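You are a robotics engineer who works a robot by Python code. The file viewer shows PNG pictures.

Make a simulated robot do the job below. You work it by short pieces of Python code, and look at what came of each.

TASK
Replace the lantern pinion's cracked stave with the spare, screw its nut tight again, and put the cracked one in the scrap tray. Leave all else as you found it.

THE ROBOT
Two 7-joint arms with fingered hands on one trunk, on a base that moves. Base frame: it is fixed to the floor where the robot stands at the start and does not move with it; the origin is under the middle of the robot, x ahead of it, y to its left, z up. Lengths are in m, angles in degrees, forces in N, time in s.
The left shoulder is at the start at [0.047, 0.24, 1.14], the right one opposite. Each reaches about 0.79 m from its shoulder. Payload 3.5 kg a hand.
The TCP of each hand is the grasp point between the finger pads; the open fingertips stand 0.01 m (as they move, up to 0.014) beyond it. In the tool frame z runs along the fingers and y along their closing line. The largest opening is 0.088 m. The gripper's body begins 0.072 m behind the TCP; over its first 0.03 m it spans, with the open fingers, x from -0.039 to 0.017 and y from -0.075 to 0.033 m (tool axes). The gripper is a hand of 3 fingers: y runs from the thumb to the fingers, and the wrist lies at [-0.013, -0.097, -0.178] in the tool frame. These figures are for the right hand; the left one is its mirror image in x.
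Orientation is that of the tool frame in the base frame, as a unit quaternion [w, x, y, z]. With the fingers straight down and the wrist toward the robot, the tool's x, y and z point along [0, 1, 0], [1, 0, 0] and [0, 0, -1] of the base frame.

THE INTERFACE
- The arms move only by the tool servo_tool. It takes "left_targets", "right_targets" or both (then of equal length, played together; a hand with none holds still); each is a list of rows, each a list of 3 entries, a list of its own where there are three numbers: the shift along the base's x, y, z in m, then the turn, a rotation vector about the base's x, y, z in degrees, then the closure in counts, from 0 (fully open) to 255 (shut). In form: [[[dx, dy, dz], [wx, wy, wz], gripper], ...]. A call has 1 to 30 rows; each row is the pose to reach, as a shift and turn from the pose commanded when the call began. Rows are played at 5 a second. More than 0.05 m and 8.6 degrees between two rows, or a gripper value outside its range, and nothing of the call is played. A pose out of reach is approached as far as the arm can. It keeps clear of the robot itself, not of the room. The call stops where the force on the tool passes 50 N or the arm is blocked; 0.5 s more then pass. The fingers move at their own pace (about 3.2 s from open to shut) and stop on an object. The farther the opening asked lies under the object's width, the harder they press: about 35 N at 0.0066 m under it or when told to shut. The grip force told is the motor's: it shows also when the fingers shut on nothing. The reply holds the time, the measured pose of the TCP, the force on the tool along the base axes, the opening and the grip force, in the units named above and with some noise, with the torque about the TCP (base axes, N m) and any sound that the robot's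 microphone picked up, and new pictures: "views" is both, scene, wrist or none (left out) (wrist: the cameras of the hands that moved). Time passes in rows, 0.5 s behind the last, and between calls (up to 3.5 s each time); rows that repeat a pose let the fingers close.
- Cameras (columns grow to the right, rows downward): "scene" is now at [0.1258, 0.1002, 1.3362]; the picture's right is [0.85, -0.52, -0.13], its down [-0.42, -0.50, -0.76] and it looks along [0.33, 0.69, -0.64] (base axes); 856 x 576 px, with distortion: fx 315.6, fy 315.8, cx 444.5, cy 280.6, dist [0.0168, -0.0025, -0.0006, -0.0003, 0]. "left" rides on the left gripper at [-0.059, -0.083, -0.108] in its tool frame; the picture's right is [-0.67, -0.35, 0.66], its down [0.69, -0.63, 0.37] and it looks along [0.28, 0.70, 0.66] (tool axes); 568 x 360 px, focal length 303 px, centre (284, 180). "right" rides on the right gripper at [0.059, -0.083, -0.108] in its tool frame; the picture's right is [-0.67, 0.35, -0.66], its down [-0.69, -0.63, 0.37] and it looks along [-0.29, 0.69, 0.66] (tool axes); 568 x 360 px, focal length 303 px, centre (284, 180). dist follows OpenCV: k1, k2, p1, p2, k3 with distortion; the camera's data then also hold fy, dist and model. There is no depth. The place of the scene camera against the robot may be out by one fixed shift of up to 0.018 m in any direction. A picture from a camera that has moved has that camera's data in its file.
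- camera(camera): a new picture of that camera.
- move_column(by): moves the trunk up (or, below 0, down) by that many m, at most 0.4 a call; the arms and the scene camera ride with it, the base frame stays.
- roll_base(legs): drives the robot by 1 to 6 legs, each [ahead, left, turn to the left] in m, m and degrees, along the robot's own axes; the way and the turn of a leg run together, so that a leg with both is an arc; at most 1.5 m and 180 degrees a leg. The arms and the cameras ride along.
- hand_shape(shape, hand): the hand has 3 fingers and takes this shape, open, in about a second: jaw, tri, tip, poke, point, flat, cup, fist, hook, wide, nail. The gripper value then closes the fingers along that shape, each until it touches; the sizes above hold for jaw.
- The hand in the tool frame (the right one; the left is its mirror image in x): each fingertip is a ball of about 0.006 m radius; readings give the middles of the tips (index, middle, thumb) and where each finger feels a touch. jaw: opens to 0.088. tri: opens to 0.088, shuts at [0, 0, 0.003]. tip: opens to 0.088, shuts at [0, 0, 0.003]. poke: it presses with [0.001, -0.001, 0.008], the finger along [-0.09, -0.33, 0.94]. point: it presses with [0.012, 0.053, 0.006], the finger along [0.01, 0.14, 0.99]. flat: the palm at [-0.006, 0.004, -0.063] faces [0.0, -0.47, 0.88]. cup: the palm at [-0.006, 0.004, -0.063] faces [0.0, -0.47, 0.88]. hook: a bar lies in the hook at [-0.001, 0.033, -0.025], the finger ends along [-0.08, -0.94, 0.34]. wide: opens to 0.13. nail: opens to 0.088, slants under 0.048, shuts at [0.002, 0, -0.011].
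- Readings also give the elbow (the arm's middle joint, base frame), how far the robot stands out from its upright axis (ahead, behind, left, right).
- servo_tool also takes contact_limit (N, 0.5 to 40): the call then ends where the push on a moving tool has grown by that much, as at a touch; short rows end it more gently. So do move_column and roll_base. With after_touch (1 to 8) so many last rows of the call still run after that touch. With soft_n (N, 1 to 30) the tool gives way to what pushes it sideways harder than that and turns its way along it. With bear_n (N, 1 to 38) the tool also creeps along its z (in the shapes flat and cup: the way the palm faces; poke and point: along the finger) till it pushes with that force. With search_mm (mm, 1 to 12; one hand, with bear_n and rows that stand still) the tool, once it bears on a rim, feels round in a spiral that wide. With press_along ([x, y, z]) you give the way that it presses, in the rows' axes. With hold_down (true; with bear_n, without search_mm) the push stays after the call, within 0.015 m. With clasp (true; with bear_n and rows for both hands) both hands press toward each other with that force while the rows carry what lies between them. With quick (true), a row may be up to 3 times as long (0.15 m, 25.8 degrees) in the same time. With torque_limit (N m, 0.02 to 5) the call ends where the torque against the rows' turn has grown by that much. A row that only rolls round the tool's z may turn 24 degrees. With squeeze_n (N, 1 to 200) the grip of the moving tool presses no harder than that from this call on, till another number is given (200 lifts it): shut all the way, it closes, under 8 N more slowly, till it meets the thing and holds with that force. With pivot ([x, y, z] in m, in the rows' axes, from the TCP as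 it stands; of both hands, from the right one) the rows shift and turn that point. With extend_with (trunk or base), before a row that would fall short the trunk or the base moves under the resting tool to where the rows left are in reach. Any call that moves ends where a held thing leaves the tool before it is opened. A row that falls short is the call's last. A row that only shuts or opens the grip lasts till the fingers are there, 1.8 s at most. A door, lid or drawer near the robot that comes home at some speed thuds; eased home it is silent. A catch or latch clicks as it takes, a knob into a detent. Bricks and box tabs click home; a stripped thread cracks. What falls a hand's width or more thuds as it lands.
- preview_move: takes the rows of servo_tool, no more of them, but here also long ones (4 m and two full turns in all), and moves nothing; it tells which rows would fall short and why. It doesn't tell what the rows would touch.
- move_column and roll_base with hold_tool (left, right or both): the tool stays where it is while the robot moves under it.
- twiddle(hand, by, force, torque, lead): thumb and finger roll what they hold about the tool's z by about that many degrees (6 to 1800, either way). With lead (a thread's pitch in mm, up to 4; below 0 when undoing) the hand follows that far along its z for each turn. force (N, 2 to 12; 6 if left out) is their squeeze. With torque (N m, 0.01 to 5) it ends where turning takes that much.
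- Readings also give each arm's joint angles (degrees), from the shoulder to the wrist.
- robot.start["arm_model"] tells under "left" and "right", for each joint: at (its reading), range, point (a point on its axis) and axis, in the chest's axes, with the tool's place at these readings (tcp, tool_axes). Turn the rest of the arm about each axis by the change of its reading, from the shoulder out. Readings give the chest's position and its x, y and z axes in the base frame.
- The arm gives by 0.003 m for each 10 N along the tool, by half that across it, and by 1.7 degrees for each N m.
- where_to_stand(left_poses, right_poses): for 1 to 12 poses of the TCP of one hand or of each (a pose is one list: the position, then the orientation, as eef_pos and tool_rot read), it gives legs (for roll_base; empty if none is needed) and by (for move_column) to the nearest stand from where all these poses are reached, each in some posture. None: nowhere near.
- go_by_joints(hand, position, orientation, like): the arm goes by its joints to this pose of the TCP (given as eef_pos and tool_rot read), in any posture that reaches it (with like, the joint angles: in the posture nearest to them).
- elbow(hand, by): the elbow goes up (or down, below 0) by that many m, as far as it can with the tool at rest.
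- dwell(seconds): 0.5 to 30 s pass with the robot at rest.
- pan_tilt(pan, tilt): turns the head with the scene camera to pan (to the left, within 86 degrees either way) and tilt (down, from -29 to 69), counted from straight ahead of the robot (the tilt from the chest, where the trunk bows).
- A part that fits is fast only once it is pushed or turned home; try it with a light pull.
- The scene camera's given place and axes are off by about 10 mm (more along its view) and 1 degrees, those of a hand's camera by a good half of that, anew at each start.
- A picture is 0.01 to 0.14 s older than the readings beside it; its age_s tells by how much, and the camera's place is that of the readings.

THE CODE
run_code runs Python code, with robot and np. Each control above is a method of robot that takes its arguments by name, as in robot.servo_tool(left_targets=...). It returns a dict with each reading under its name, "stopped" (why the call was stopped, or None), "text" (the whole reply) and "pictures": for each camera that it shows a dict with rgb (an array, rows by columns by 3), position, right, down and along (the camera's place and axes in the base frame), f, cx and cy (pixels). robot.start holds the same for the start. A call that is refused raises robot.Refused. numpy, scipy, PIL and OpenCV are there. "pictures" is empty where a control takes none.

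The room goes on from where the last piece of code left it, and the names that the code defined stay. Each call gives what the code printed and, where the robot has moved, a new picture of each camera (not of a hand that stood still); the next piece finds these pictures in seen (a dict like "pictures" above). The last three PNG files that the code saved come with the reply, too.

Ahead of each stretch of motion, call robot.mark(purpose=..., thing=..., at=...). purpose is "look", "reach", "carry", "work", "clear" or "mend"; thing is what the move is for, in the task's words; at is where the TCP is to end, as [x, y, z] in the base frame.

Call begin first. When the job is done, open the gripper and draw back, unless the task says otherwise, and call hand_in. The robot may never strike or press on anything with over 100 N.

Request:
begin()

```text
The code runs in /workdir/runs/start0.
clock: 0.0
left_eef_pos: [0.3763, 0.3988, 1.0303]
left_tool_rot: [-0.001, 0.707, 0.707, -0.001]
left_force: [0.0, -0.8, -0.7]
left_moment: [0.01, -0.01, 0.02]
left_grip_width: 0.0878
left_grip_force: 0.0
left_shape: jaw
left_fingertips: [[-0.0044, 0.0495, 0.0017], [0.0093, 0.049, 0.0033], [-0.0003, -0.0504, 0.0017]]
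left_joint angles: [-20.9, 85.7, 44.9, 131.5, 104.1, -86.6, 60.4]
left_elbow: [0.033, 0.5436, 1.1374]
right_eef_pos: [0.3429, 0.0254, 1.0291]
right_tool_rot: [-0.001, 0.708, 0.706, -0.001]
right_force: [0.7, 0.3, -0.3]
right_moment: [0.01, 0.01, 0.01]
right_grip_width: 0.0876
right_grip_force: 0.0
right_shape: jaw
right_fingertips: [[0.0046, 0.0487, 0.0023], [-0.0088, 0.0501, 0.0037], [0.0, -0.0497, 0.0001]]
right_joint angles: [124.1, 34.5, -84.7, 130.6, -136.5, 106.3, -89.5]
right_elbow: [0.3421, -0.2396, 1.3053]
trunk travel left (down, up): [-0.219, 0.235]
robot x, y, heading: [-0.0023, -0.0037, -0.1]
stands out: [0.441, 0.23, 0.608, 0.309]
chest position: [0.0173, 0.0024, 1.1411]
chest axes: [[0.9889, -0.0003, -0.1487], [0.0, 1.0, -0.0017], [0.1487, 0.0017, 0.9889]]
head pan, tilt: [59.0, 35.9]
at 0 s; pictures: scene, right, left
```

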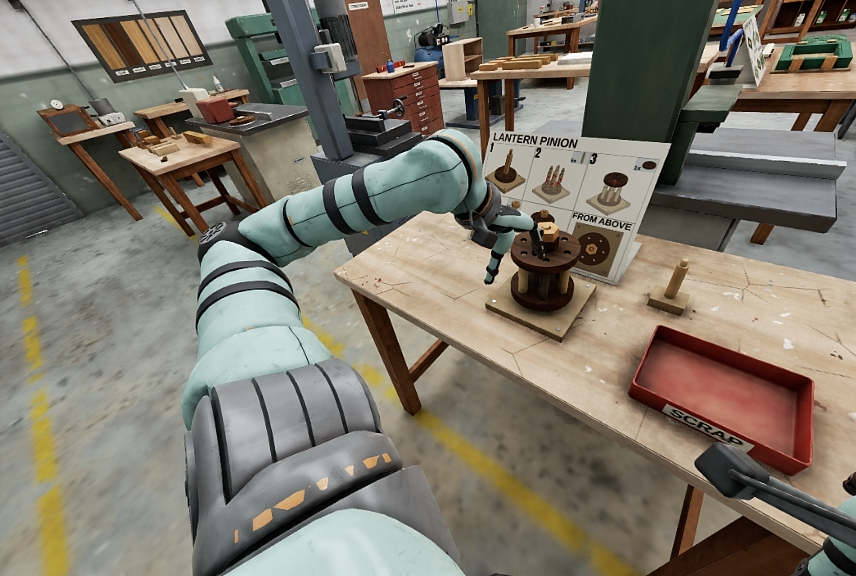

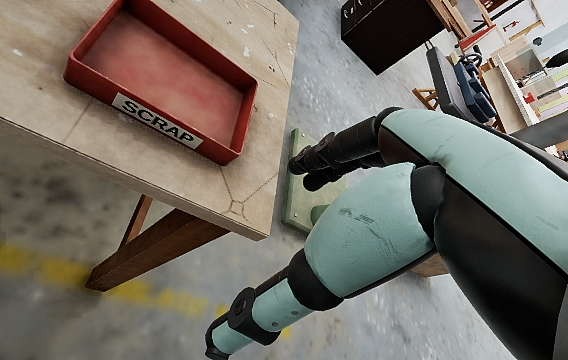

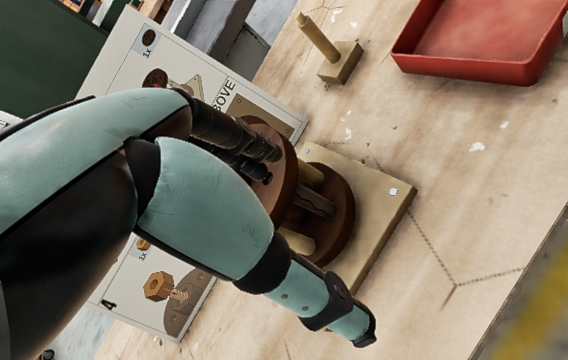

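```python
import numpy as np, cv2, json
from PIL import Image
s=robot.start
print({k:v for k,v in s.items() if k not in('pictures','text')})
for k,p in s['pictures'].items():
    print(k,{a:b for a,b in p.items() if a!='rgb'},p['rgb'].shape)
def crop(p,box,sc,name):
    im=Image.fromarray(p['rgb'] if isinstance(p,dict) else p).crop(box)
    im=im.resize((int(im.width*sc),int(im.height*sc)),Image.BICUBIC); im.save(name)
crop(s['pictures']['scene'],(440,110,740,360),4,'a.png')
crop(s['pictures']['left'],(60,0,460,360),3,'b.png')
```

```text
{'stopped': None, 'clock': 0.0, 'left_eef_pos': [0.3763, 0.3988, 1.0303], 'left_tool_rot': [-0.001, 0.707, 0.707, -0.001], 'left_force': [0.0, -0.8, -0.7], 'left_moment': [0.01, -0.01, 0.02], 'left_grip_width': 0.0878, 'left_grip_force': 0.0, 'left_shape': 'jaw', 'left_fingertips': [[-0.0044, 0.0495, 0.0017], [0.0093, 0.049, 0.0033], [-0.0003, -0.0504, 0.0017]], 'left_joint angles': [-20.9, 85.7, 44.9, 131.5, 104.1, -86.6, 60.4], 'left_elbow': [0.033, 0.5436, 1.1374], 'right_eef_pos': [0.3429, 0.0254, 1.0291], 'right_tool_rot': [-0.001, 0.708, 0.706, -0.001], 'right_force': [0.7, 0.3, -0.3], 'right_moment': [0.01, 0.01, 0.01], 'right_grip_width': 0.0876, 'right_grip_force': 0.0, 'right_shape': 'jaw', 'right_fingertips': [[0.0046, 0.0487, 0.0023], [-0.0088, 0.0501, 0.0037], [0.0, -0.0497, 0.0001]], 'right_joint angles': [124.1, 34.5, -84.7, 130.6, -136.5, 106.3, -89.5], 'right_elbow': [0.3421, -0.2396, 1.3053], 'trunk travel left (down, up)': [-0.219, 0.235], 'robot x, y, heading': [-0.0023, -0.0037, -0.1], 'stands out': [0.441, 0.23, 0.608, 0.309], 'chest position': [0.0173, 0.0024, 1.1411], 'chest axes': [[0.9889, -0.0003, -0.1487], [0.0, 1.0, -0.0017], [0.1487, 0.0017, 0.9889]], 'head pan, tilt': [59.0, 35.9], 'arm_model': {'left': {'at':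 [-20.88, 85.73, 44.93, 131.49, 104.07, -86.62, 60.44], 'range': [[-66.0, 170.0], [-23.0, 147.0], [-147.0, 147.0], [2.0, 144.0], [-164.0, 164.0], [-164.0, 164.0], [-172.0, 172.0]], 'point': [[0.0373, 0.1711, 0.0012], [0.0302, 0.2381, 0.0026], [0.0184, 0.3275, -0.002], [0.0167, 0.5403, -0.0003], [0.1003, 0.5139, 0.0388], [0.2474, 0.4067, 0.1071], [0.2867, 0.4068, 0.0686]], 'axis': [[0.0009, -0.9548, -0.2971], [0.935, 0.1061, -0.3383], [0.1305, -0.9902, 0.0501], [0.427, 0.0105, -0.9042], [-0.7567, 0.5515, -0.3509], [-0.8842, -0.427, -0.1897], [-0.7148, -0.002, 0.6993]], 'slides': [False, False, False, False, False, False, False], 'tcp': [0.3698, 0.3945, -0.0543], 'tool_axes': [[-0.0003, 1.0, 0.0025], [0.9887, -0.0001, 0.15], [0.15, 0.0025, -0.9887]]}, 'right': {'at': [124.14, 34.52, -84.73, 130.57, -136.5, 106.32, -89.51], 'range': [[-66.0, 170.0], [-23.0, 147.0], [-147.0, 147.0], [2.0, 144.0], [-164.0, 164.0], [-164.0, 164.0], [-172.0, 172.0]], 'point': [[0.0374, -0.1749, 0.0006], [0.0538, -0.2332, 0.0303], [0.1251, -0.2447, 0.0846], [0.297, -0.2432, 0.21], [0.2844, -0.1519, 0.1832], [0.2133, 0.0089, 0.1003], [0.2526, 0.009, 0.0618]], 'axis': [[-0.0004, -0.9558, 0.2939], [0.563, -0.2431, -0.7899], [0.7888, -0.1271, 0.6013], [-0.5833, 0.1537, 0.7976], [-0.3659, 0.827, -0.4269], [-0.2489, -0.0053, -0.9685], [0.7142, 0.0024, -0.7]], 'slides': [False, False, False, False, False, False, False], 'tcp': [0.3356, 0.0221, -0.0611], 'tool_axes': [[-0.001, 1.0, 0.0024], [0.9888, 0.0006, 0.1491], [0.1491, 0.0026, -0.9888]]}}}
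scene {'position': array([0.1258, 0.1002, 1.3362]), 'right': array([ 0.8475, -0.5155, -0.1266]), 'down': array([-0.4192, -0.5036, -0.7554]), 'along': array([ 0.3257,  0.6932, -0.6429]), 'f': 315.6, 'cx': 444.5, 'cy': 280.6, 'fy': 315.8, 'dist': array([ 0.0168, -0.0025, -0.0006, -0.0003,  0.    ]), 'model': 'radial', 'age_s': 0.023} (576, 856, 3)
right {'position': array([0.2589, 0.0831, 1.1375]), 'right': array([ 0.3496, -0.6695,  0.6554]), 'down': array([-0.629 , -0.6862, -0.3654]), 'along': array([ 0.6944, -0.2845, -0.661 ]), 'f': 303.3, 'cx': 284.0, 'cy': 180.0, 'age_s': 0.046} (360, 568, 3)
left {'position': array([0.2929, 0.3394, 1.1381]), 'right': array([-0.3494, -0.6708, -0.6542]), 'down': array([-0.6301,  0.685 , -0.3658]), 'along': array([ 0.6935,  0.2844, -0.662 ]), 'f': 303.3, 'cx': 284.0, 'cy': 180.0, 'age_s': 0.027} (360, 568, 3)
at 0 s; pictures: a.png, b.png
```

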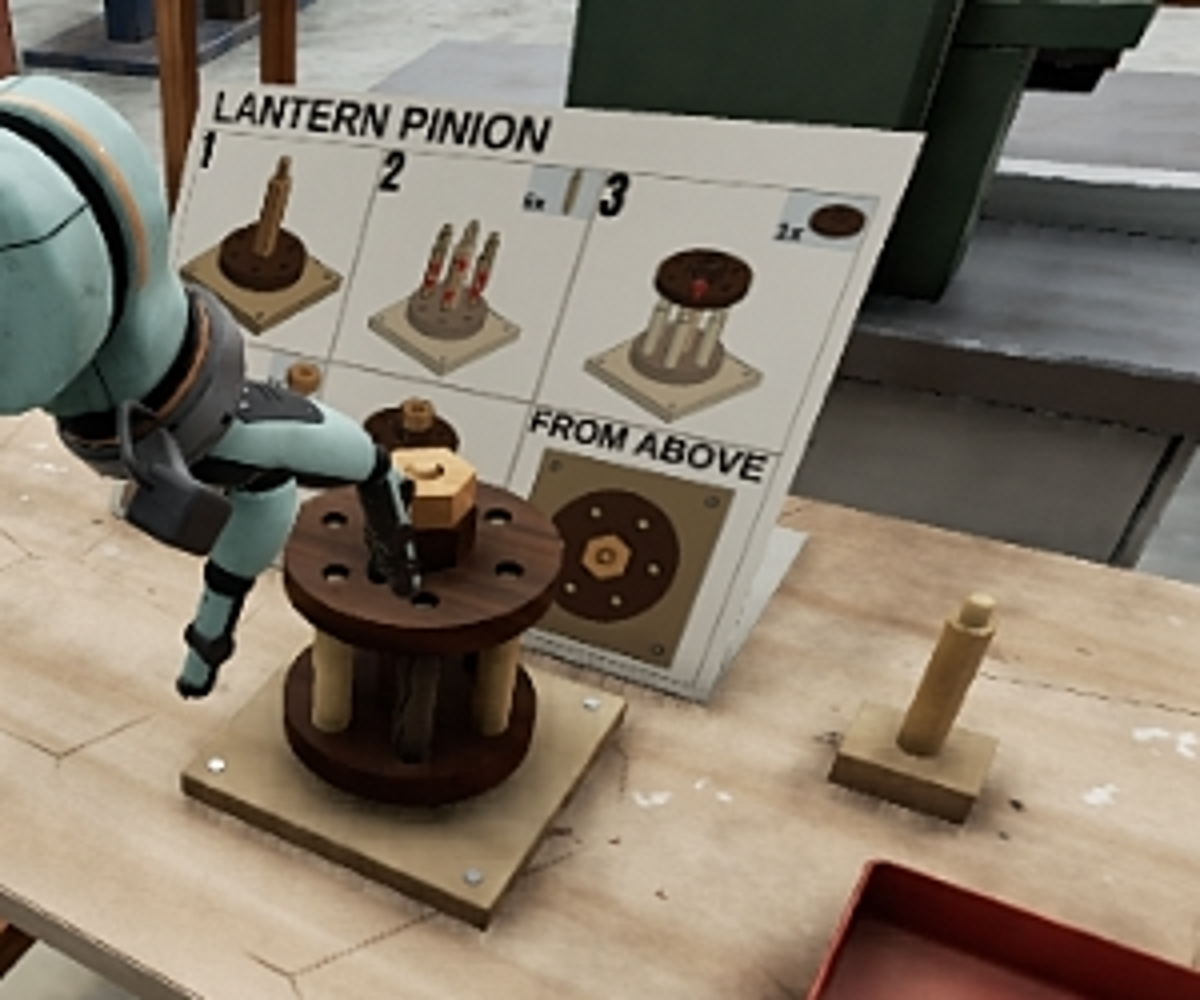

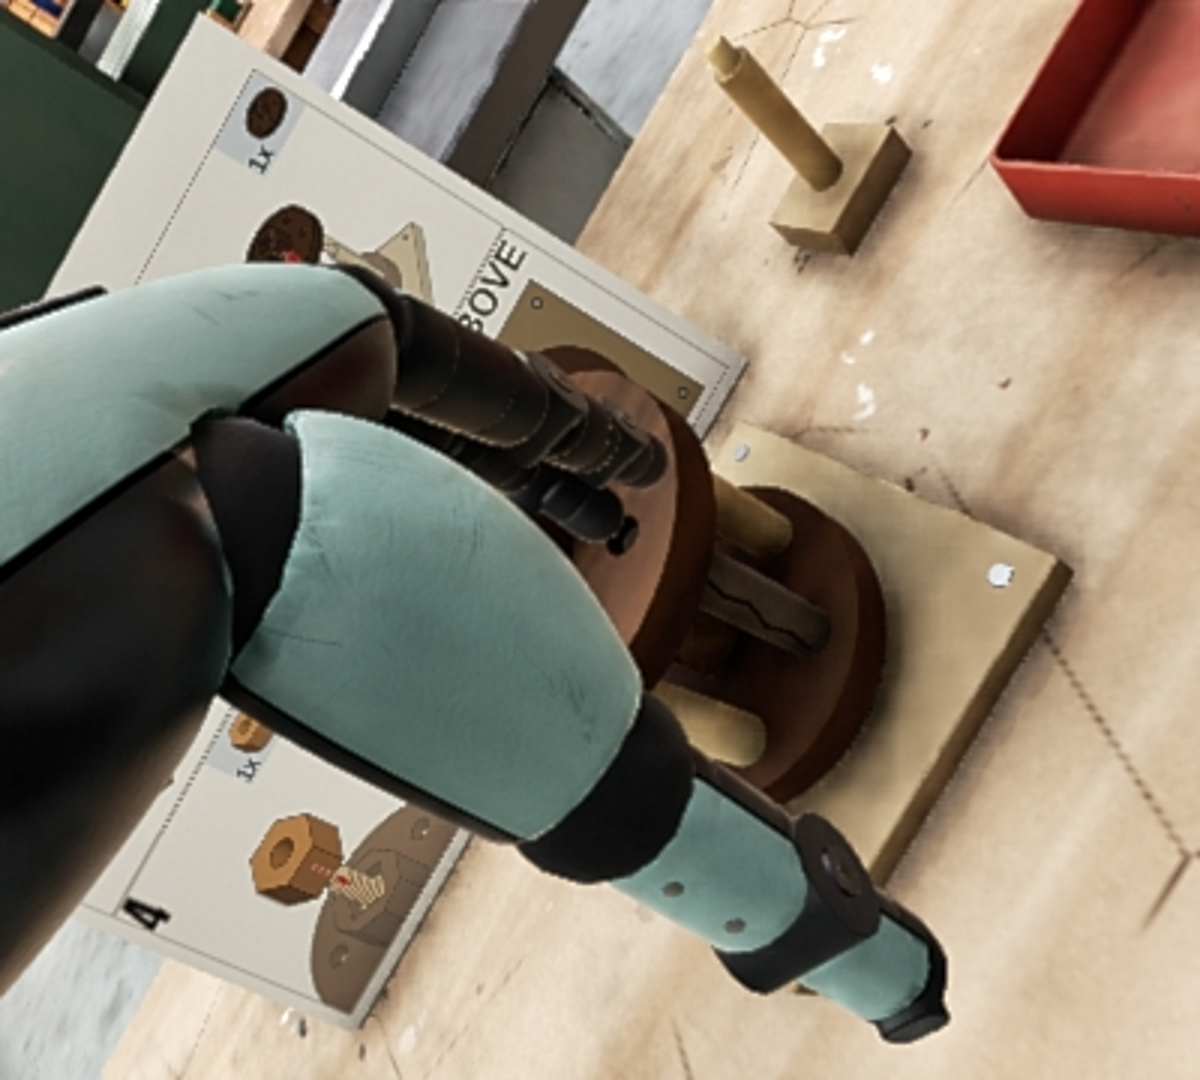

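```python
from scipy.spatial.transform import Rotation as R
from scipy.optimize import least_squares
np.set_printoptions(precision=4,suppress=True,linewidth=150)
def ray(p,u,v):
    if 'dist' in p and p.get('dist') is not None:
        K=np.array([[p['f'],0,p['cx']],[0,p.get('fy',p['f']),p['cy']],[0,0,1]])
        x,y=cv2.undistortPoints(np.array([[[u,v]]],float),K,np.array(p['dist'],float))[0,0]
    else: x,y=(u-p['cx'])/p['f'],(v-p['cy'])/p['f']
    d=x*np.array(p['right'])+y*np.array(p['down'])+np.array(p['along'])
    return np.array(p['position']),d/np.linalg.norm(d)
def proj(p,X):
    X=np.atleast_2d(X)-np.array(p['position'])
    z=X@p['along'];x=X@p['right']/z;y=X@p['down']/z
    if 'dist' in p and p.get('dist') is not None:
        k1,k2,p1,p2,k3=p['dist'];r2=x*x+y*y;c=1+k1*r2+k2*r2*r2+k3*r2**3
        x,y=x*c+2*p1*x*y+p2*(r2+2*x*x),y*c+p1*(r2+2*y*y)+2*p2*x*y
    return np.stack([p['cx']+p['f']*x,p['cy']+p.get('fy',p['f'])*y],1)
def onz(p,u,v,z):
    o,d=ray(p,u,v);return o+d*(z-o[2])/d[2]
def tri(*obs):
    A=np.zeros((3,3));b=np.zeros(3);rs=[ray(*o) for o in obs]
    for o,d in rs:
        M=np.eye(3)-np.outer(d,d);A+=M;b+=M@o
    X=np.linalg.solve(A,b)
    return X,[round(float(np.linalg.norm(np.cross(X-o,d))),4) for o,d in rs]
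S0,L0,R0=[s['pictures'][k] for k in('scene','left','right')]
sc=lambda X,Y:(S0,440+X/4,110+Y/4)
lc=lambda X,Y:(L0,60+X/3,Y/3)
for n,a,b in [('screwFR',(473,876),(1000,574)),('screwBR',(591,704),(741,452)),('sparetop',(980,601),(722,52)),('platecornerFR top',(488,908),(1060,558)),('block front r top',(975,798),(893,123)),('block front l top',(836,755),(852,225)),('block front l bot',(830,779),(848,254)),('tray corner',(873,862),(993,157)),('hole',(425,600),(622,535)),('crack table',(293,975),(1185,857))]:
    print(n,*tri(sc(*a),lc(*b)))
print('tray corners', tri((S0,812,466),(R0,240,156)), tri((S0,632,382),(R0,70,55)), tri((S0,814,380),(R0,258,80)))
pics=[robot.camera(camera='scene') for i in range(1)]
print(pics[0].keys())
```

```text
screwFR [0.4668 0.3607 0.8496] [0.0015, 0.0015]
screwBR [0.6119 0.4127 0.8421] [0.0002, 0.0002]
sparetop [0.6943 0.2922 0.9399] [0.0008, 0.0008]
platecornerFR top [0.4563 0.3426 0.8509] [0.0021, 0.0021]
block front r top [0.68   0.2559 0.8545] [0.0015, 0.0015]
block front l top [0.6457 0.3041 0.8624] [0.0021, 0.0021]
block front l bot [0.669  0.3115 0.8295] [0.0009, 0.0009]
tray corner [0.5913 0.2532 0.873 ] [0.001, 0.001]
hole [0.4914 0.4274 0.9654] [0.0001, 0.0001]
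crack table [0.3673 0.3758 0.8369] [0.0027, 0.0027]
tray corners (array([0.648 , 0.0081, 0.7293]), [0.0004, 0.0004]) (array([0.4492, 0.2078, 0.8819]), [0.0037, 0.0037]) (array([0.6769, 0.0782, 0.853 ]), [0.0047, 0.0047])
dict_keys(['stopped', 'text', 'taken', 'pictures'])
at 0 s; pictures: none, as the robot has not moved
```

```python
def snap(cam,n=4):
    ps=[robot.camera(camera=cam)['pictures'][cam] for i in range(n)]
    p=dict(ps[-1]);p['rgb']=np.mean([q['rgb'].astype(float) for q in ps],0).round().astype(np.uint8)
    for k in('position','right','down','along'): p[k]=np.mean([q[k] for q in ps],0)
    return p
S0=snap('scene',6);L0=snap('left',6);R0=snap('right',4)
print({a:b for a,b in S0.items() if a!='rgb'})
for n,uv in [('FL',(334,270)),('front',(600,421)),('BL',(424,211)),('back',(850,282)),('back2',(640,235)),('trayFR bot',(792,475)),('trayFLbot',(631,398)),('card R',(616,285))]:
    print(n,onz(S0,*uv,0.835))
for n,uv in [('FR',(268,236)),('front',(0,117)),('BR',(299,22))]:
    print(n,onz(R0,*uv,0.835))
def crop(p,box,sc,name,gam=1.0,pts=None):
    a=p['rgb'] if isinstance(p,dict) else p
    a=(255*(a/255.)**gam).astype(np.uint8)
    im=Image.fromarray(a).crop(box)
    im=np.array(im.resize((int(im.width*sc),int(im.height*sc)),Image.BICUBIC))
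    if pts is not None:
        for u,v in pts:
            cv2.circle(im,(int(round((u-box[0])*sc)),int(round((v-box[1])*sc))),1,(0,255,0),-1)
    Image.fromarray(im).save(name)
crop(S0,(475,205,605,350),8,'a.png',0.7)
crop(L0,(220,100,430,310),5,'b.png',0.7)
crop(S0,(630,245,720,325),10,'c.png',0.9)
```

```text
{'position': array([0.1258, 0.1002, 1.3362]), 'right': array([ 0.8475, -0.5155, -0.1266]), 'down': array([-0.4192, -0.5036, -0.7554]), 'along': array([ 0.3257,  0.6932, -0.6429]), 'f': 315.6, 'cx': 444.5, 'cy': 280.6, 'fy': 315.8, 'dist': array([ 0.0168, -0.0025, -0.0006, -0.0003,  0.    ]), 'model': 'radial', 'age_s': 0.023}
FL [0.164  0.8782 0.835 ]
front [0.3938 0.2054 0.835 ]
BL [0.5142 0.9963 0.835 ]
back [0.9908 0.1255 0.835 ]
back2 [0.8684 0.4666 0.835 ]
trayFR bot [0.5263 0.0317 0.835 ]
trayFLbot [0.462 0.203 0.835]
card R [0.6662 0.3828 0.835 ]
FR [ 0.4808 -0.0659  0.835 ]
front [0.3845 0.2055 0.835 ]
BR [0.9763 0.1106 0.835 ]
at 0 s; pictures: a.png, b.png, c.png
```

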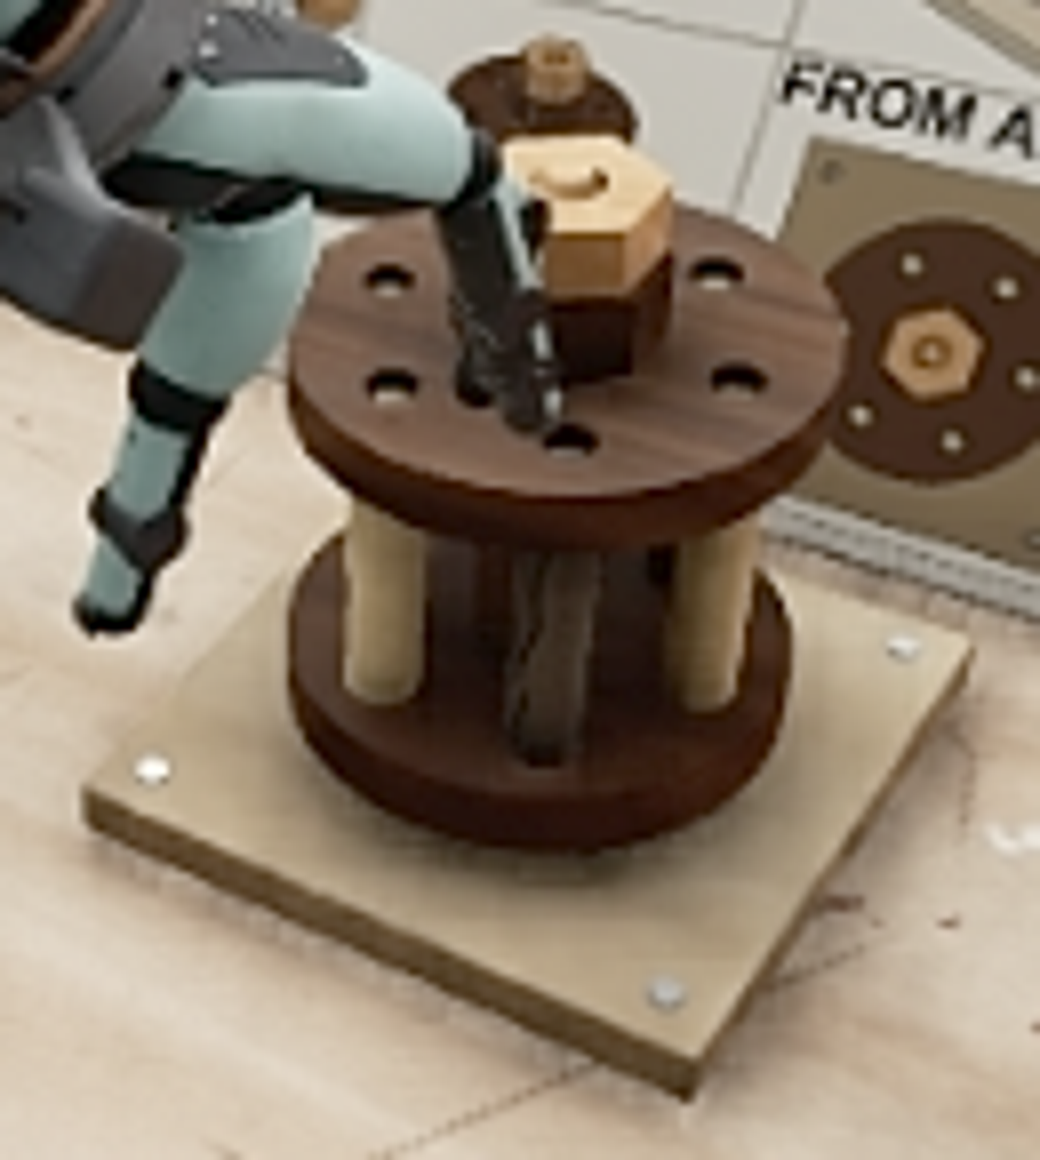

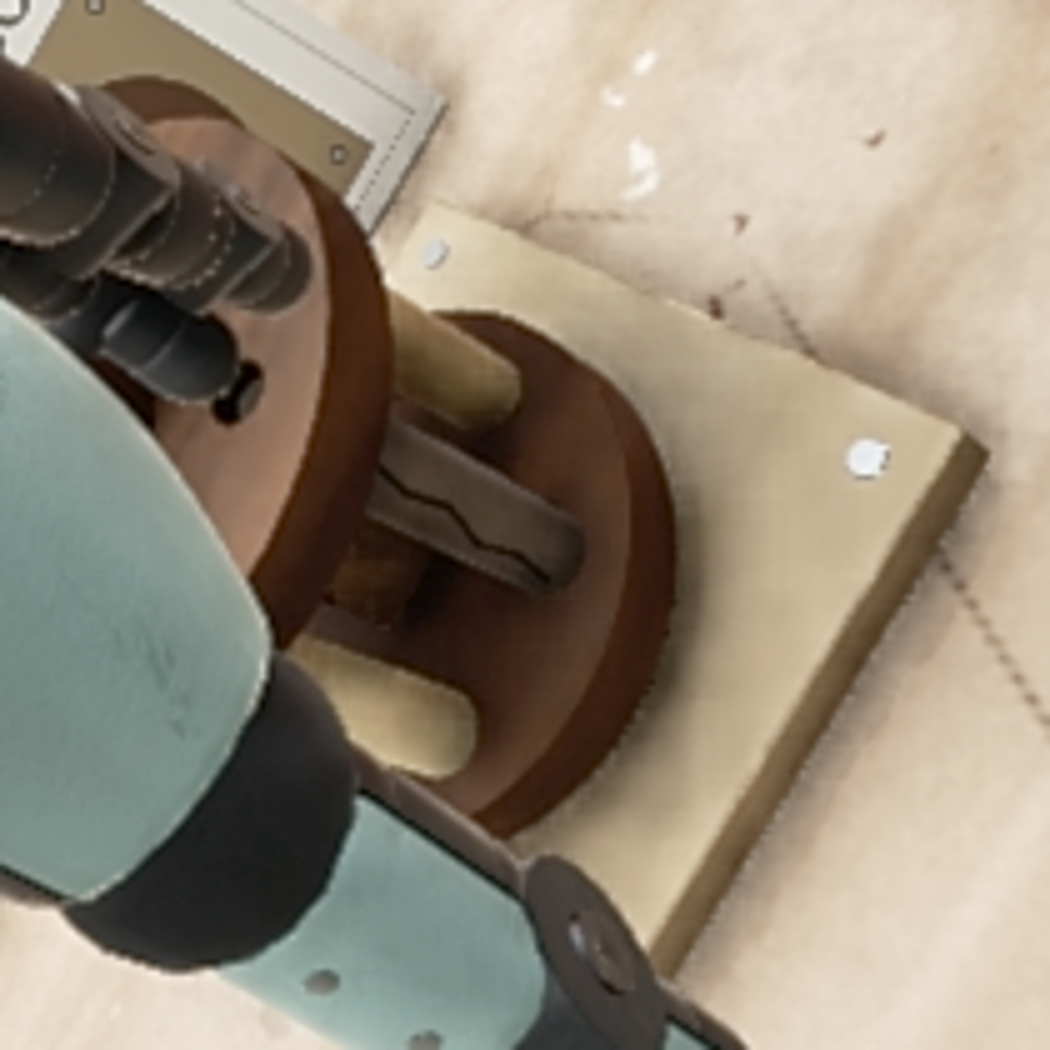

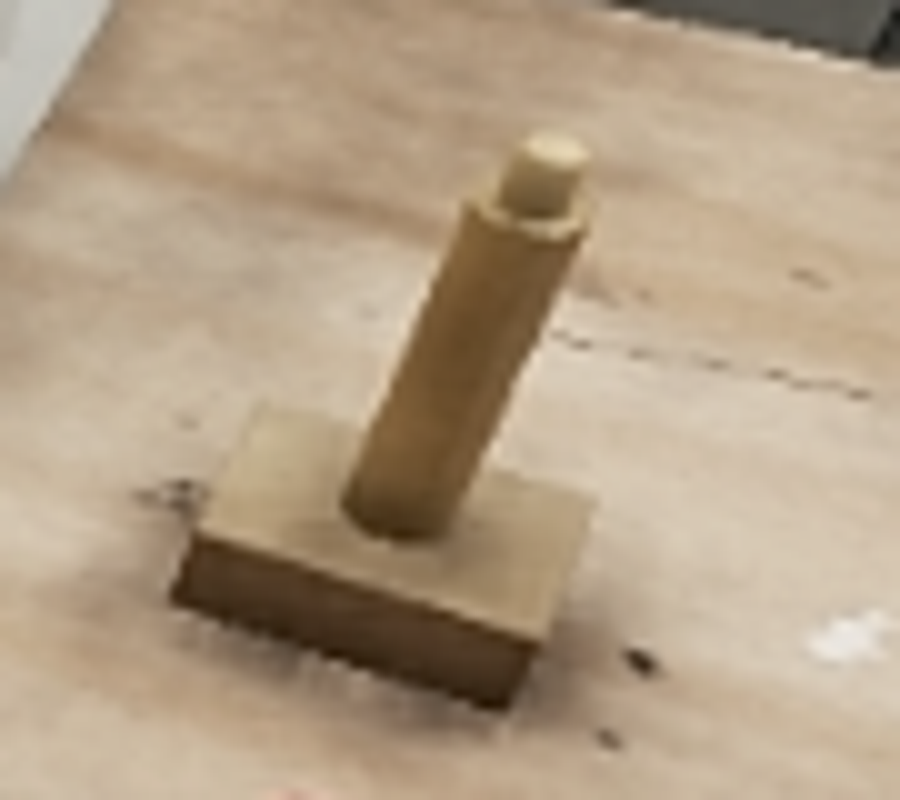

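```python
a=lambda X,Y:(S0,475+X/8,205+Y/8)
b=lambda X,Y:(L0,220+X/5,100+Y/5)
c=lambda X,Y:(S0,630+X/10,245+Y/10)
print(tri(a(570,441),b(238,393)),tri(a(665,993),b(867,459)),tri(a(903,647),b(433,254)))
scr=[onz(*a(*q),0.847) for q in [(152,770),(665,993),(903,647)]]
print(scr,(scr[0]+scr[2])/2,np.linalg.norm(scr[0]-scr[1]),np.linalg.norm(scr[2]-scr[1]))
for z in(0.955,0.96,0.965):
    H=np.array([onz(*a(*q),z) for q in [(390,280),(392,386),(570,441),(739,380),(716,273)]])
    C=(H[0]+H[3]+H[1]+H[4])/4
    print(z,C,np.linalg.norm(H-C,axis=1),np.degrees(np.arctan2(*(H-C)[:,1::-1].T)))
    print([np.linalg.norm(onz(*a(*q),z)-C) for q in [(288,350),(570,496),(848,335)]])
for z in (1.0,1.005,1.01,1.015):
    N=onz(*a(572,183),z);P=np.array([onz(*a(*q),z) for q in [(624,232),(671,184),(620,137)]])
    print(z,N,np.linalg.norm(P-N,axis=1),np.degrees(np.arctan2(*(P-N)[:,1::-1].T)))
def hz(p,u,v,xy):
    o,d=ray(p,u,v);t=np.dot(np.array(xy)-o[:2],d[:2])/np.dot(d[:2],d[:2]);return o+t*d
P=onz(*a(624,232),1.005);print(hz(*a(624,295),P[:2]),hz(*a(630,375),P[:2]))
B=np.array([onz(*c(*q),0.855) for q in [(197,530),(540,643),(598,497),(265,402)]]);print(B,B.mean(0))
print(hz(*c(553,150),B.mean(0)[:2]),hz(*c(528,208),B.mean(0)[:2]),hz(*c(505,712),B[1,:2]))
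print(np.linalg.norm(onz(*c(343,500),.855)-onz(*c(455,520),.855)))
```

```text
(array([0.4916, 0.4276, 0.9647]), [0.0002, 0.0002]) (array([0.4668, 0.3611, 0.8489]), [0.0016, 0.0016]) (array([0.6137, 0.4136, 0.8408]), [0.0002, 0.0002])
[array([0.422 , 0.4982, 0.847 ]), array([0.47  , 0.3622, 0.847 ]), array([0.6079, 0.4098, 0.847 ])] [0.5149 0.454  0.847 ] 0.1442881165341614 0.1458933894891618
0.955 [0.5319 0.4715 0.955 ] [0.0461 0.0471 0.0465 0.0463 0.0467] [ 109.5786  169.7337 -130.9252  -69.8909  -10.3851]
[np.float64(0.06635472923554285), np.float64(0.06743501171559381), np.float64(0.06765868241750342)]
0.96 [0.5266 0.4666 0.96  ] [0.0455 0.0465 0.0459 0.0457 0.046 ] [ 109.5786  169.7337 -130.9252  -69.8909  -10.3851]
[np.float64(0.06548438913539155), np.float64(0.06655050211806508), np.float64(0.06677123904896316)]
0.965 [0.5213 0.4618 0.965 ] [0.0449 0.0459 0.0453 0.045  0.0454] [ 109.5786  169.7337 -130.9252  -69.8909  -10.3851]
[np.float64(0.06461404903524003), np.float64(0.06566599252053625), np.float64(0.06588379568042303)]
1.0 [0.5288 0.4682 1.    ] [0.0239 0.0222 0.0239] [-106.1919  -44.6126   17.5573]
1.005 [0.5228 0.4628 1.005 ] [0.0235 0.0219 0.0236] [-106.1919  -44.6126   17.5573]
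1.01 [0.5168 0.4573 1.01  ] [0.0231 0.0216 0.0232] [-106.1919  -44.6126   17.5573]
1.015 [0.5108 0.4518 1.015 ] [0.0228 0.0212 0.0229] [-106.1919  -44.6126   17.5573]
[0.5173 0.439  0.988 ] [0.5195 0.4364 0.9656]
[[0.6598 0.3089 0.855 ]
 [0.6781 0.2551 0.855 ]
 [0.7226 0.2701 0.855 ]
 [0.7026 0.3228 0.855 ]] [0.6908 0.2892 0.855 ]
[0.6903 0.2907 0.9443] [0.6904 0.2905 0.9312] [0.6782 0.255  0.8361]
0.01841635304680137
at 0 s; pictures: none, as the robot has not moved
```

```python
def Rdown(th):
    t=np.radians(th);y=np.array([np.cos(t),np.sin(t),0]);z=np.array([0,0,-1.]);return R.from_matrix(np.stack([np.cross(y,z),y,z],1))
def q(r): x=r.as_quat();return [float(x[3]),float(x[0]),float(x[1]),float(x[2])]
def fromq(w): return R.from_quat([w[1],w[2],w[3],w[0]])
LP=[[0.518,0.458,1.0]+q(Rdown(-15)),[0.518,0.458,1.07]+q(Rdown(-11)),[0.41,0.60,0.845]+q(Rdown(-15)),[0.43,0.65,1.07]+q(Rdown(-11))]
RP=[[0.489,0.424,0.935]+q(Rdown(139)),[0.489,0.424,1.03]+q(Rdown(139)),[0.691,0.289,0.915]+q(Rdown(80)),[0.56,0.14,0.92]+q(Rdown(80))]
print(robot.where_to_stand(left_poses=LP,right_poses=RP))
AM=s['arm_model']
def fk(h,ang):
    m=AM[h];Rm=np.eye(3);t=np.zeros(3);pts=[]
    for i in range(7):
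        p=np.array(m['point'][i]);pts.append(Rm@p+t)
        Ri=R.from_rotvec(np.array(m['axis'][i])*np.radians(ang[i]-m['at'][i])).as_matrix()
        t=t+Rm@(p-Ri@p);Rm=Rm@Ri
    return Rm@np.array(m['tcp'])+t,Rm@np.array(m['tool_axes']).T,np.array(pts)
def ik(h,pos,rot,base,q0):
    Rb=R.from_euler('z',base[2],degrees=True).as_matrix();Rc=Rb@np.array(s['chest axes']).T;pc=np.array([base[0],base[1],0])+Rb@np.array(s['chest position'])
    lo,hi=np.array(AM[h]['range']).T
    def f(a):
        p,Rm,_=fk(h,a);return np.r_[(Rc@p+pc-pos)*100,R.from_matrix(Rc@Rm@rot.as_matrix().T).as_rotvec()*30,(a-q0)*0.002]
    r=least_squares(f,np.clip(q0,lo+1,hi-1),bounds=(lo,hi));return r.x,np.linalg.norm(r.fun[:6]),(Rc@fk(h,r.x)[2].T).T+pc
for h,PP in(('left',LP),('right',RP)):
    for P in PP:
        x,e,pts=ik(h,np.array(P[:3]),fromq(P[3:]),(0.05,0.228,18.6),np.array(AM[h]['at']));print(h,P[:3],x.round(),round(e,3),pts[3],pts[5])
```

```text
{'stopped': None, 'text': 'legs: [[0.15, 0.225, 0.0], [0.0, 0.0, 15.0]]\nby: 0.0', 'legs': [[0.15, 0.225, 0.0], [0.0, 0.0, 15.0]], 'by': 0.0, 'pictures': {}}
left [0.518, 0.458, 1.0] [  60.   30.  -25.  109.   88. -120.   65.] 0.001 [0.2538 0.6415 1.0019] [0.4277 0.4953 1.1779]
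left [0.518, 0.458, 1.07] [-66. 147.  90. 109. 102. -57.  59.] 4.783 [0.158 0.702 1.267] [0.3829 0.5245 1.2439]
left [0.41, 0.6, 0.845] [ 21.  46. -11. 119.  76. -89.  29.] 0.001 [0.0537 0.6976 0.9324] [0.3197 0.6373 1.0229]
left [0.43, 0.65, 1.07] [-46. 128.  59. 105. 126. -50.  20.] 0.002 [0.0569 0.7319 1.2848] [0.3374 0.6809 1.2479]
right [0.489, 0.424, 0.935] [ 120.   25. -125.   73. -163.  -61.  -83.] 0.004 [0.4582 0.1485 1.2577] [0.5704 0.37   1.1129]
right [0.489, 0.424, 1.03] [ 129.   29. -122.   73. -161.  -72.  -73.] 0.004 [0.4422 0.1324 1.3064] [0.5704 0.37   1.2079]
right [0.691, 0.289, 0.915] [ 115.   41. -138.   68. -161.  -38.  -67.] 0.004 [0.4857 0.0538 1.2455] [0.6866 0.1914 1.0929]
right [0.56, 0.14, 0.92] [ 127.   76. -147.  123.  -99.    4. -172.] 4.391 [ 0.424  -0.1141  1.2946] [0.5146 0.0589 1.0837]
at 0 s; pictures: scene
```

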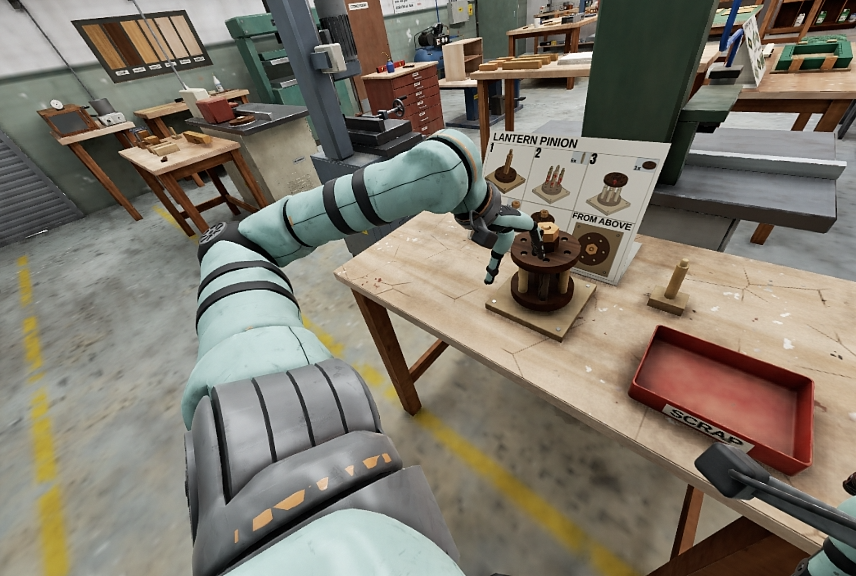

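```python
def prev_from(h,poses,base,st=s):
    Rb=R.from_euler('z',-base[2],degrees=True);p0=np.array(st[h+'_eef_pos']);r0=fromq(st[h+'_tool_rot']);rows=[]
    for p,r in poses:
        pp=Rb.apply(np.array(p)-[base[0],base[1],0]);rr=Rb*r
        rows.append([(pp-p0).tolist(),(rr*r0.inv()).as_rotvec(degrees=True).tolist(),0])
    return robot.preview_move(**{h+'_targets':rows})
LPP=[([0.518,0.458,1.05],Rdown(-15)),([0.518,0.458,1.0],Rdown(-15)),([0.518,0.458,1.05],Rdown(-15)),([0.43,0.6,1.03],Rdown(-15)),([0.43,0.6,0.845],Rdown(-15)),([0.43,0.6,1.03],Rdown(-15)),([0.518,0.458,1.03],Rdown(-11)),([0.518,0.458,0.98],Rdown(-11)),([0.518,0.458,1.06],Rdown(-11)),([0.42,0.64,1.06],Rdown(-11))]
RPP=[([0.5,0.25,1.03],Rdown(100)),([0.489,0.424,1.03],Rdown(139)),([0.489,0.424,0.935],Rdown(139)),([0.489,0.424,0.99],Rdown(139)),([0.55,0.17,0.98],Rdown(110)),([0.55,0.17,0.92],Rdown(110)),([0.691,0.289,0.98],Rdown(110)),([0.691,0.289,0.915],Rdown(110)),([0.691,0.289,0.99],Rdown(110)),([0.489,0.424,0.99],Rdown(139)),([0.489,0.424,0.935],Rdown(139))]
for base in [(0.05,0.228,18.6),(0.1,0.23,18.6),(0.14,0.225,18.6),(0.15,0.15,30)]:
    print(base);print(' L',prev_from('left',LPP,base)['text']);print(' R',prev_from('right',RPP,base)['text'])
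```

```text
(0.05, 0.228, 18.6)
 L every row is in reach
left fingertips at the last pose, as now bent (base frame): [[0.521, 0.242, 1.06], [0.529, 0.254, 1.059], [0.438, 0.295, 1.06]]
 R right hand would fall short: row 1, 2, 3, 4, 5, 6, 7, 8, 9, 10, 11 (row 1: joint 7 at its end (1 is at the shoulder); short by 0.043 m and 20.0 degrees; another posture of the arm reaches the last pose; with extend_with the robot looks for a place from which the rows are in reach)
right fingertips at the last pose, as now bent (base frame): [[0.447, 0.084, 0.935], [0.459, 0.092, 0.934], [0.502, 0.002, 0.936]]
(0.1, 0.23, 18.6)
 L every row is in reach
left fingertips at the last pose, as now bent (base frame): [[0.473, 0.256, 1.06], [0.481, 0.268, 1.059], [0.39, 0.309, 1.06]]
 R right hand would fall short: row 1, 2, 3, 4, 5, 6, 7, 8, 9, 10, 11 (row 1: joint 7 at its end (1 is at the shoulder); short by 0.027 m and 16.0 degrees; another posture of the arm reaches the last pose; with extend_with the robot looks for a place from which the rows are in reach)
right fingertips at the last pose, as now bent (base frame): [[0.399, 0.099, 0.935], [0.411, 0.107, 0.934], [0.454, 0.016, 0.936]]
(0.14, 0.225, 18.6)
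 L every row is in reach
left fingertips at the last pose, as now bent (base frame): [[0.437, 0.274, 1.06], [0.445, 0.285, 1.059], [0.353, 0.327, 1.06]]
 R right hand would fall short: row 1, 2, 3, 4, 5, 6, 7, 8, 9, 10, 11 (row 1: joint 7 at its end (1 is at the shoulder); short by 0.016 m and 12.0 degrees; another posture of the arm reaches the last pose; with extend_with the robot looks for a place from which the rows are in reach)
right fingertips at the last pose, as now bent (base frame): [[0.363, 0.116, 0.935], [0.374, 0.124, 0.934], [0.417, 0.033, 0.936]]
(0.15, 0.15, 30)
 L every row is in reach
left fingertips at the last pose, as now bent (base frame): [[0.512, 0.252, 1.06], [0.522, 0.261, 1.059], [0.44, 0.32, 1.06]]
 R right hand would fall short: row 1, 2, 3, 4, 5, 6, 7, 8, 9, 10, 11 (row 1: joint 7 at its end (1 is at the shoulder); short by 0.004 m and 2.0 degrees; another posture of the arm reaches the last pose; with extend_with the robot looks for a place from which the rows are in reach)
right fingertips at the last pose, as now bent (base frame): [[0.408, 0.112, 0.935], [0.42, 0.117, 0.934], [0.445, 0.02, 0.936]]
at 0 s; pictures: scene
```

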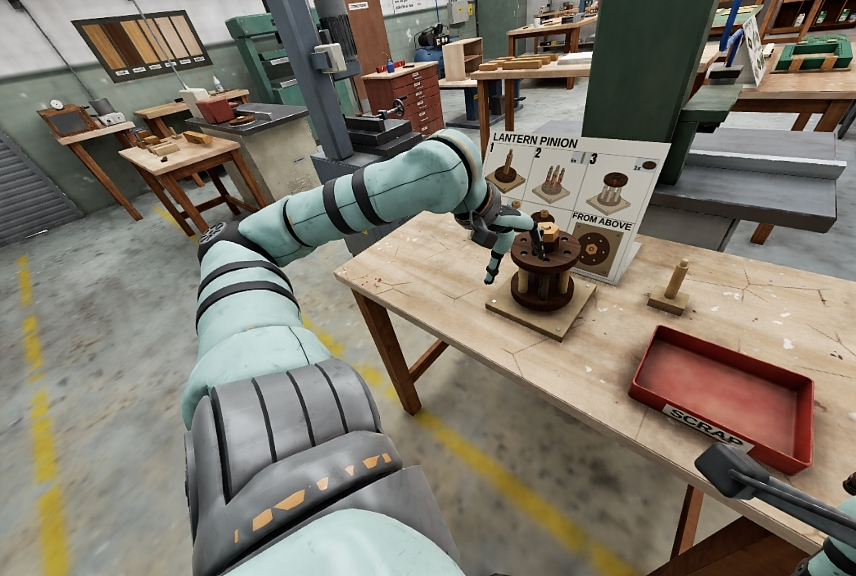

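```python
rng=np.random.default_rng(0)
def sols(h,pos,rot,base,n=40):
    lo,hi=np.array(AM[h]['range']).T;out=[]
    for i in range(n):
        x,e,pts=ik(h,np.array(pos),rot,base,rng.uniform(lo,hi)*0.6+0.2*(lo+hi))
        if e<0.05: out.append((np.minimum(x-lo,hi-x).min(),x,pts[3]))
    out.sort(key=lambda t:-t[0]);return out
base=(0.08,0.23,18.6)
for th in(139,-41):
    print(th)
    for m,x,e in sols('right',[0.489,0.424,0.935],Rdown(th),base)[:24:2]: print(round(m),x.round(),e)
for base in [(0.08,0.23,18.6),(0.06,0.3,18.6),(0.04,0.4,0),(0.15,0.15,35)]:
  print(base)
  for RPP in [
   [([0.489,0.424,1.03],Rdown(139)),([0.489,0.424,0.935],Rdown(139)),([0.489,0.424,0.99],Rdown(139)),([0.55,0.17,0.98],Rdown(110)),([0.55,0.17,0.92],Rdown(110)),([0.691,0.289,0.98],Rdown(110)),([0.691,0.289,0.915],Rdown(110)),([0.691,0.289,0.99],Rdown(110)),([0.489,0.424,0.99],Rdown(139)),([0.489,0.424,0.935],Rdown(139))],
   [([0.489,0.424,1.03],Rdown(-41)),([0.489,0.424,0.935],Rdown(-41)),([0.489,0.424,0.99],Rdown(-41)),([0.55,0.17,0.98],Rdown(0)),([0.55,0.17,0.92],Rdown(0)),([0.691,0.289,0.98],Rdown(0)),([0.691,0.289,0.915],Rdown(0)),([0.691,0.289,0.99],Rdown(0)),([0.489,0.424,0.99],Rdown(-41)),([0.489,0.424,0.935],Rdown(-41))],
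   [([0.56,0.15,1.0],Rdown(50)),([0.56,0.18,1.0],Rdown(110)),([0.489,0.424,1.03],Rdown(139)),([0.489,0.424,0.935],Rdown(139)),([0.489,0.424,0.99],Rdown(139)),([0.55,0.17,0.98],Rdown(110)),([0.55,0.17,0.92],Rdown(110)),([0.691,0.289,0.98],Rdown(110)),([0.691,0.289,0.915],Rdown(110)),([0.691,0.289,0.99],Rdown(110)),([0.489,0.424,0.99],Rdown(139)),([0.489,0.424,0.935],Rdown(139))]]:
    print('  ',prev_from('right',RPP,base)['text'].split('\n')[0])
```

```text
139
56 [ 95.  33. -82.  82. -74.  72.  96.] [0.5247 0.0897 1.1561]
49 [  79.   26.  -57.   81. -105.   93.   97.] [0.5143 0.0908 1.0747]
48 [  77.   25.  -53.   81. -110.   97.   96.] [0.5099 0.0938 1.0617]
42 [ 110.   32. -105.   81.  -44.   59.   86.] [0.512  0.1115 1.2238]
39 [  71.   19.  -42.   81.  125. -109.  -19.] [0.4944 0.106  1.0286]
39 [  72.   20.  -44.   81.  125. -107.  -20.] [0.497  0.1038 1.0332]
37 [  71.   18.  -41.   81. -127.  110.   90.] [0.4924 0.1077 1.0253]
34 [ 79.  26. -56.  81. 130. -94. -27.] [0.5128 0.0918 1.07  ]
27 [ 120.   27. -120.   81.  -20.   54.   72.] [0.4912 0.1383 1.2632]
24 [ 90.  32. -74.  81. 140. -77. -39.] [0.5244 0.087  1.1315]
18 [  61.   -0.  -16.   80.  121. -146.   -1.] [0.434  0.1614 0.9699]
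8 [ 126.   23. -130.   81. -156.  -55.  -89.] [0.4738 0.159  1.2823]
-41
29 [ 129.    6. -113.   82. -104.  100.  -62.] [0.4207 0.2387 1.2716]
25 [ 136.    3. -122.   81.  -90.   89.  -61.] [0.3914 0.2533 1.2913]
16 [ 144.   -3. -131.   81.  -72.   78.  -63.] [0.3514 0.2716 1.3049]
9 [ 149.   -8. -138.   81.  -59.   72.  -67.] [0.3202 0.2851 1.3072]
2 [ 138.    2. -124.   81.  145.  -87.  170.] [0.3843 0.2566 1.2948]
0 [ 136.    3. -121.   81.  143.  -90.  172.] [0.3928 0.2526 1.2906]
0 [ 136.    3. -121.   81.  143.  -90.  172.] [0.3928 0.2525 1.2906]
(0.08, 0.23, 18.6)
   right hand would fall short: row 4, 5 (row 4: joint 3, 5 at its end (1 is at the shoulder); short by 0.059 m and 7.0 degrees; another posture of the arm reaches the last pose; with extend_with the robot looks for a place from which the rows are in reach)
   every row is in reach
   right hand would fall short: row 2, 3, 4, 5, 6, 7, 8, 9, 10, 11, 12 (row 2: joint 7 at its end (1 is at the shoulder); short by 0.025 m and 51.0 degrees; another posture of the arm reaches the last pose; with extend_with the robot looks for a place from which the rows are in reach)
(0.06, 0.3, 18.6)
   right hand would fall short: row 4, 5, 6 (row 4: joint 3, 5 at its end (1 is at the shoulder); short by 0.119 m and 13.0 degrees; another posture of the arm reaches the last pose; with extend_with the robot looks for a place from which the rows are in reach)
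   every row is in reach
   right hand would fall short: row 1, 2, 3, 4, 5, 6, 7, 8, 9, 10, 11, 12 (row 1: joint 4, 5 at its end (1 is at the shoulder); short by 0.218 m and 20.0 degrees; another posture of the arm reaches the last pose; with extend_with the robot looks for a place from which the rows are in reach)
(0.04, 0.4, 0)
   right hand would fall short: row 6, 7, 8 (row 6: the arm is stretched; short by 0.039 m and 0.0 degrees; another posture of the arm reaches the last pose; with extend_with the robot looks for a place from which the rows are in reach)
   every row is in reach
   right hand would fall short: row 1, 2, 3, 4, 5, 6, 7, 8, 9, 10, 11, 12 (row 1: joint 7 at its end (1 is at the shoulder); short by 0.062 m and 9.0 degrees; another posture of the arm reaches the last pose; with extend_with the robot looks for a place from which the rows are in reach)
(0.15, 0.15, 35)
   right hand would fall short: row 4, 5, 6, 7 (row 4: joint 3, 5 at its end (1 is at the shoulder); short by 0.116 m and 13.0 degrees; another posture of the arm reaches the last pose; with extend_with the robot looks for a place from which the rows are in reach)
   right hand would fall short: row 4, 5 (row 4: joint 4 at its end (1 is at the shoulder); short by 0.053 m and 9.0 degrees; another posture of the arm reaches the last pose; with extend_with the robot looks for a place from which the rows are in reach)
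   right hand would fall short: row 1, 2, 3, 4, 5, 6, 7, 8, 9, 10, 11, 12 (row 1: joint 4, 5 at its end (1 is at the shoulder); short by 0.185 m and 11.0 degrees; another posture of the arm reaches the last pose; with extend_with the robot looks for a place from which the rows are in reach)
at 0 s; pictures: scene
```

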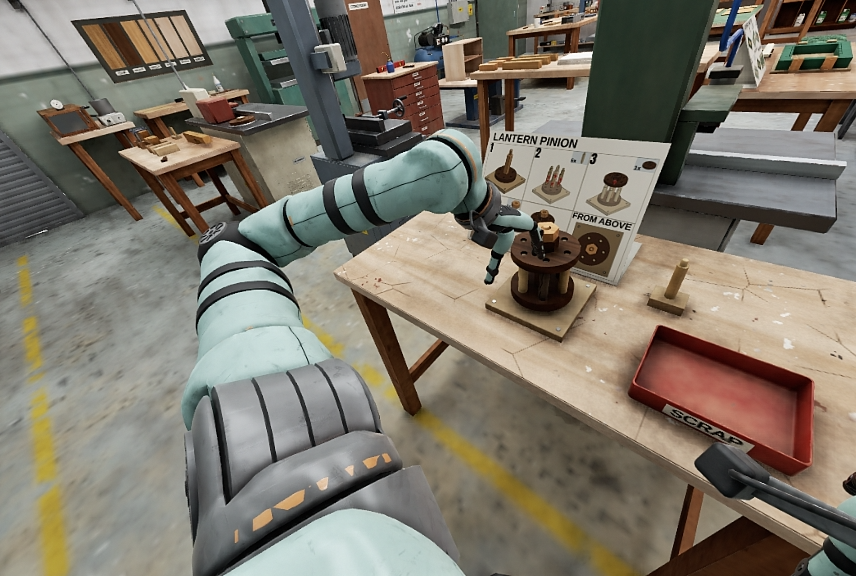

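```python
def show(r,hs=('left','right')):
    global st
    st={**st,**{k:v for k,v in r.items() if k not in('pictures',)}}
    print(r['text'])
st=dict(s)
robot.mark(purpose='reach',thing="lantern pinion (stand in front of it)",at=[0.30,0.728,1.03])
al=R.from_euler('z',-9.3,degrees=True).apply([0.07,0.232,0])/0.9956
r=robot.roll_base(legs=[[float(al[0]),float(al[1]),18.6]]);show(r)
r=robot.pan_tilt(pan=8,tilt=36);show(r)
S1=snap('scene',6);R1=snap('right',6);L1=snap('left',4)
```

```text
clock: 2.2
left_eef_pos: [0.3017, 0.7315, 1.0292]
left_tool_rot: [0.001, 0.584, 0.812, -0.001]
left_force: [-0.2, -0.1, -0.3]
left_moment: [-0.01, 0.0, 0.0]
left_grip_width: 0.0878
left_grip_force: 0.0
left_shape: jaw
left_fingertips: [[-0.0044, 0.0495, 0.0017], [0.0093, 0.049, 0.0033], [-0.0003, -0.0504, 0.0017]]
left_joint angles: [-20.9, 85.7, 44.9, 131.4, 104.2, -86.6, 60.4]
left_elbow: [-0.0712, 0.7561, 1.1388]
right_eef_pos: [0.3865, 0.3668, 1.0293]
right_tool_rot: [0.001, 0.584, 0.812, -0.003]
right_force: [0.0, 0.2, 0.2]
right_moment: [0.01, 0.0, 0.01]
right_grip_width: 0.0875
right_grip_force: 0.0
right_shape: jaw
right_fingertips: [[0.0046, 0.0487, 0.0023], [-0.0088, 0.0501, 0.0037], [0.0, -0.0497, 0.0001]]
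right_joint angles: [124.2, 34.4, -84.7, 130.5, -136.4, 106.3, -89.6]
right_elbow: [0.47, 0.1116, 1.3071]
trunk travel left (down, up): [-0.219, 0.235]
robot x, y, heading: [0.072, 0.2307, 18.6]
stands out: [0.441, 0.258, 0.61, 0.307]
chest position: [0.086, 0.2408, 1.1412]
chest axes: [[0.9378, 0.3134, -0.1492], [-0.3174, 0.9483, -0.0034], [0.1404, 0.0505, 0.9888]]
head pan, tilt: [59.0, 35.9]
clock: 3.8
left_eef_pos: [0.3018, 0.7289, 1.0299]
left_tool_rot: [0.0, 0.584, 0.812, -0.001]
left_force: [-0.5, 0.3, -0.3]
left_moment: [0.0, 0.02, 0.02]
left_grip_width: 0.0878
left_grip_force: 0.2
left_shape: jaw
left_fingertips: [[-0.0044, 0.0495, 0.0017], [0.0093, 0.049, 0.0033], [-0.0003, -0.0504, 0.0017]]
left_joint angles: [-20.9, 85.7, 44.9, 131.4, 104.2, -86.6, 60.4]
left_elbow: [-0.0739, 0.7552, 1.1368]
right_eef_pos: [0.3864, 0.3638, 1.0306]
right_tool_rot: [0.0, 0.584, 0.812, -0.003]
right_force: [-0.2, 0.3, 0.0]
right_moment: [0.0, -0.02, -0.03]
right_grip_width: 0.0875
right_grip_force: 0.1
right_shape: jaw
right_fingertips: [[0.0046, 0.0487, 0.0023], [-0.0088, 0.0501, 0.0037], [0.0, -0.0497, 0.0001]]
right_joint angles: [124.1, 34.5, -84.7, 130.6, -136.4, 106.3, -89.5]
right_elbow: [0.47, 0.1116, 1.3071]
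trunk travel left (down, up): [-0.219, 0.235]
robot x, y, heading: [0.072, 0.2304, 18.6]
stands out: [0.441, 0.258, 0.608, 0.309]
chest position: [0.0865, 0.239, 1.1417]
chest axes: [[0.9379, 0.3135, -0.1487], [-0.3172, 0.9483, -0.0016], [0.1405, 0.0487, 0.9889]]
head pan, tilt: [8.0, 36.1]
at 4 s; pictures: scene, right, left
```

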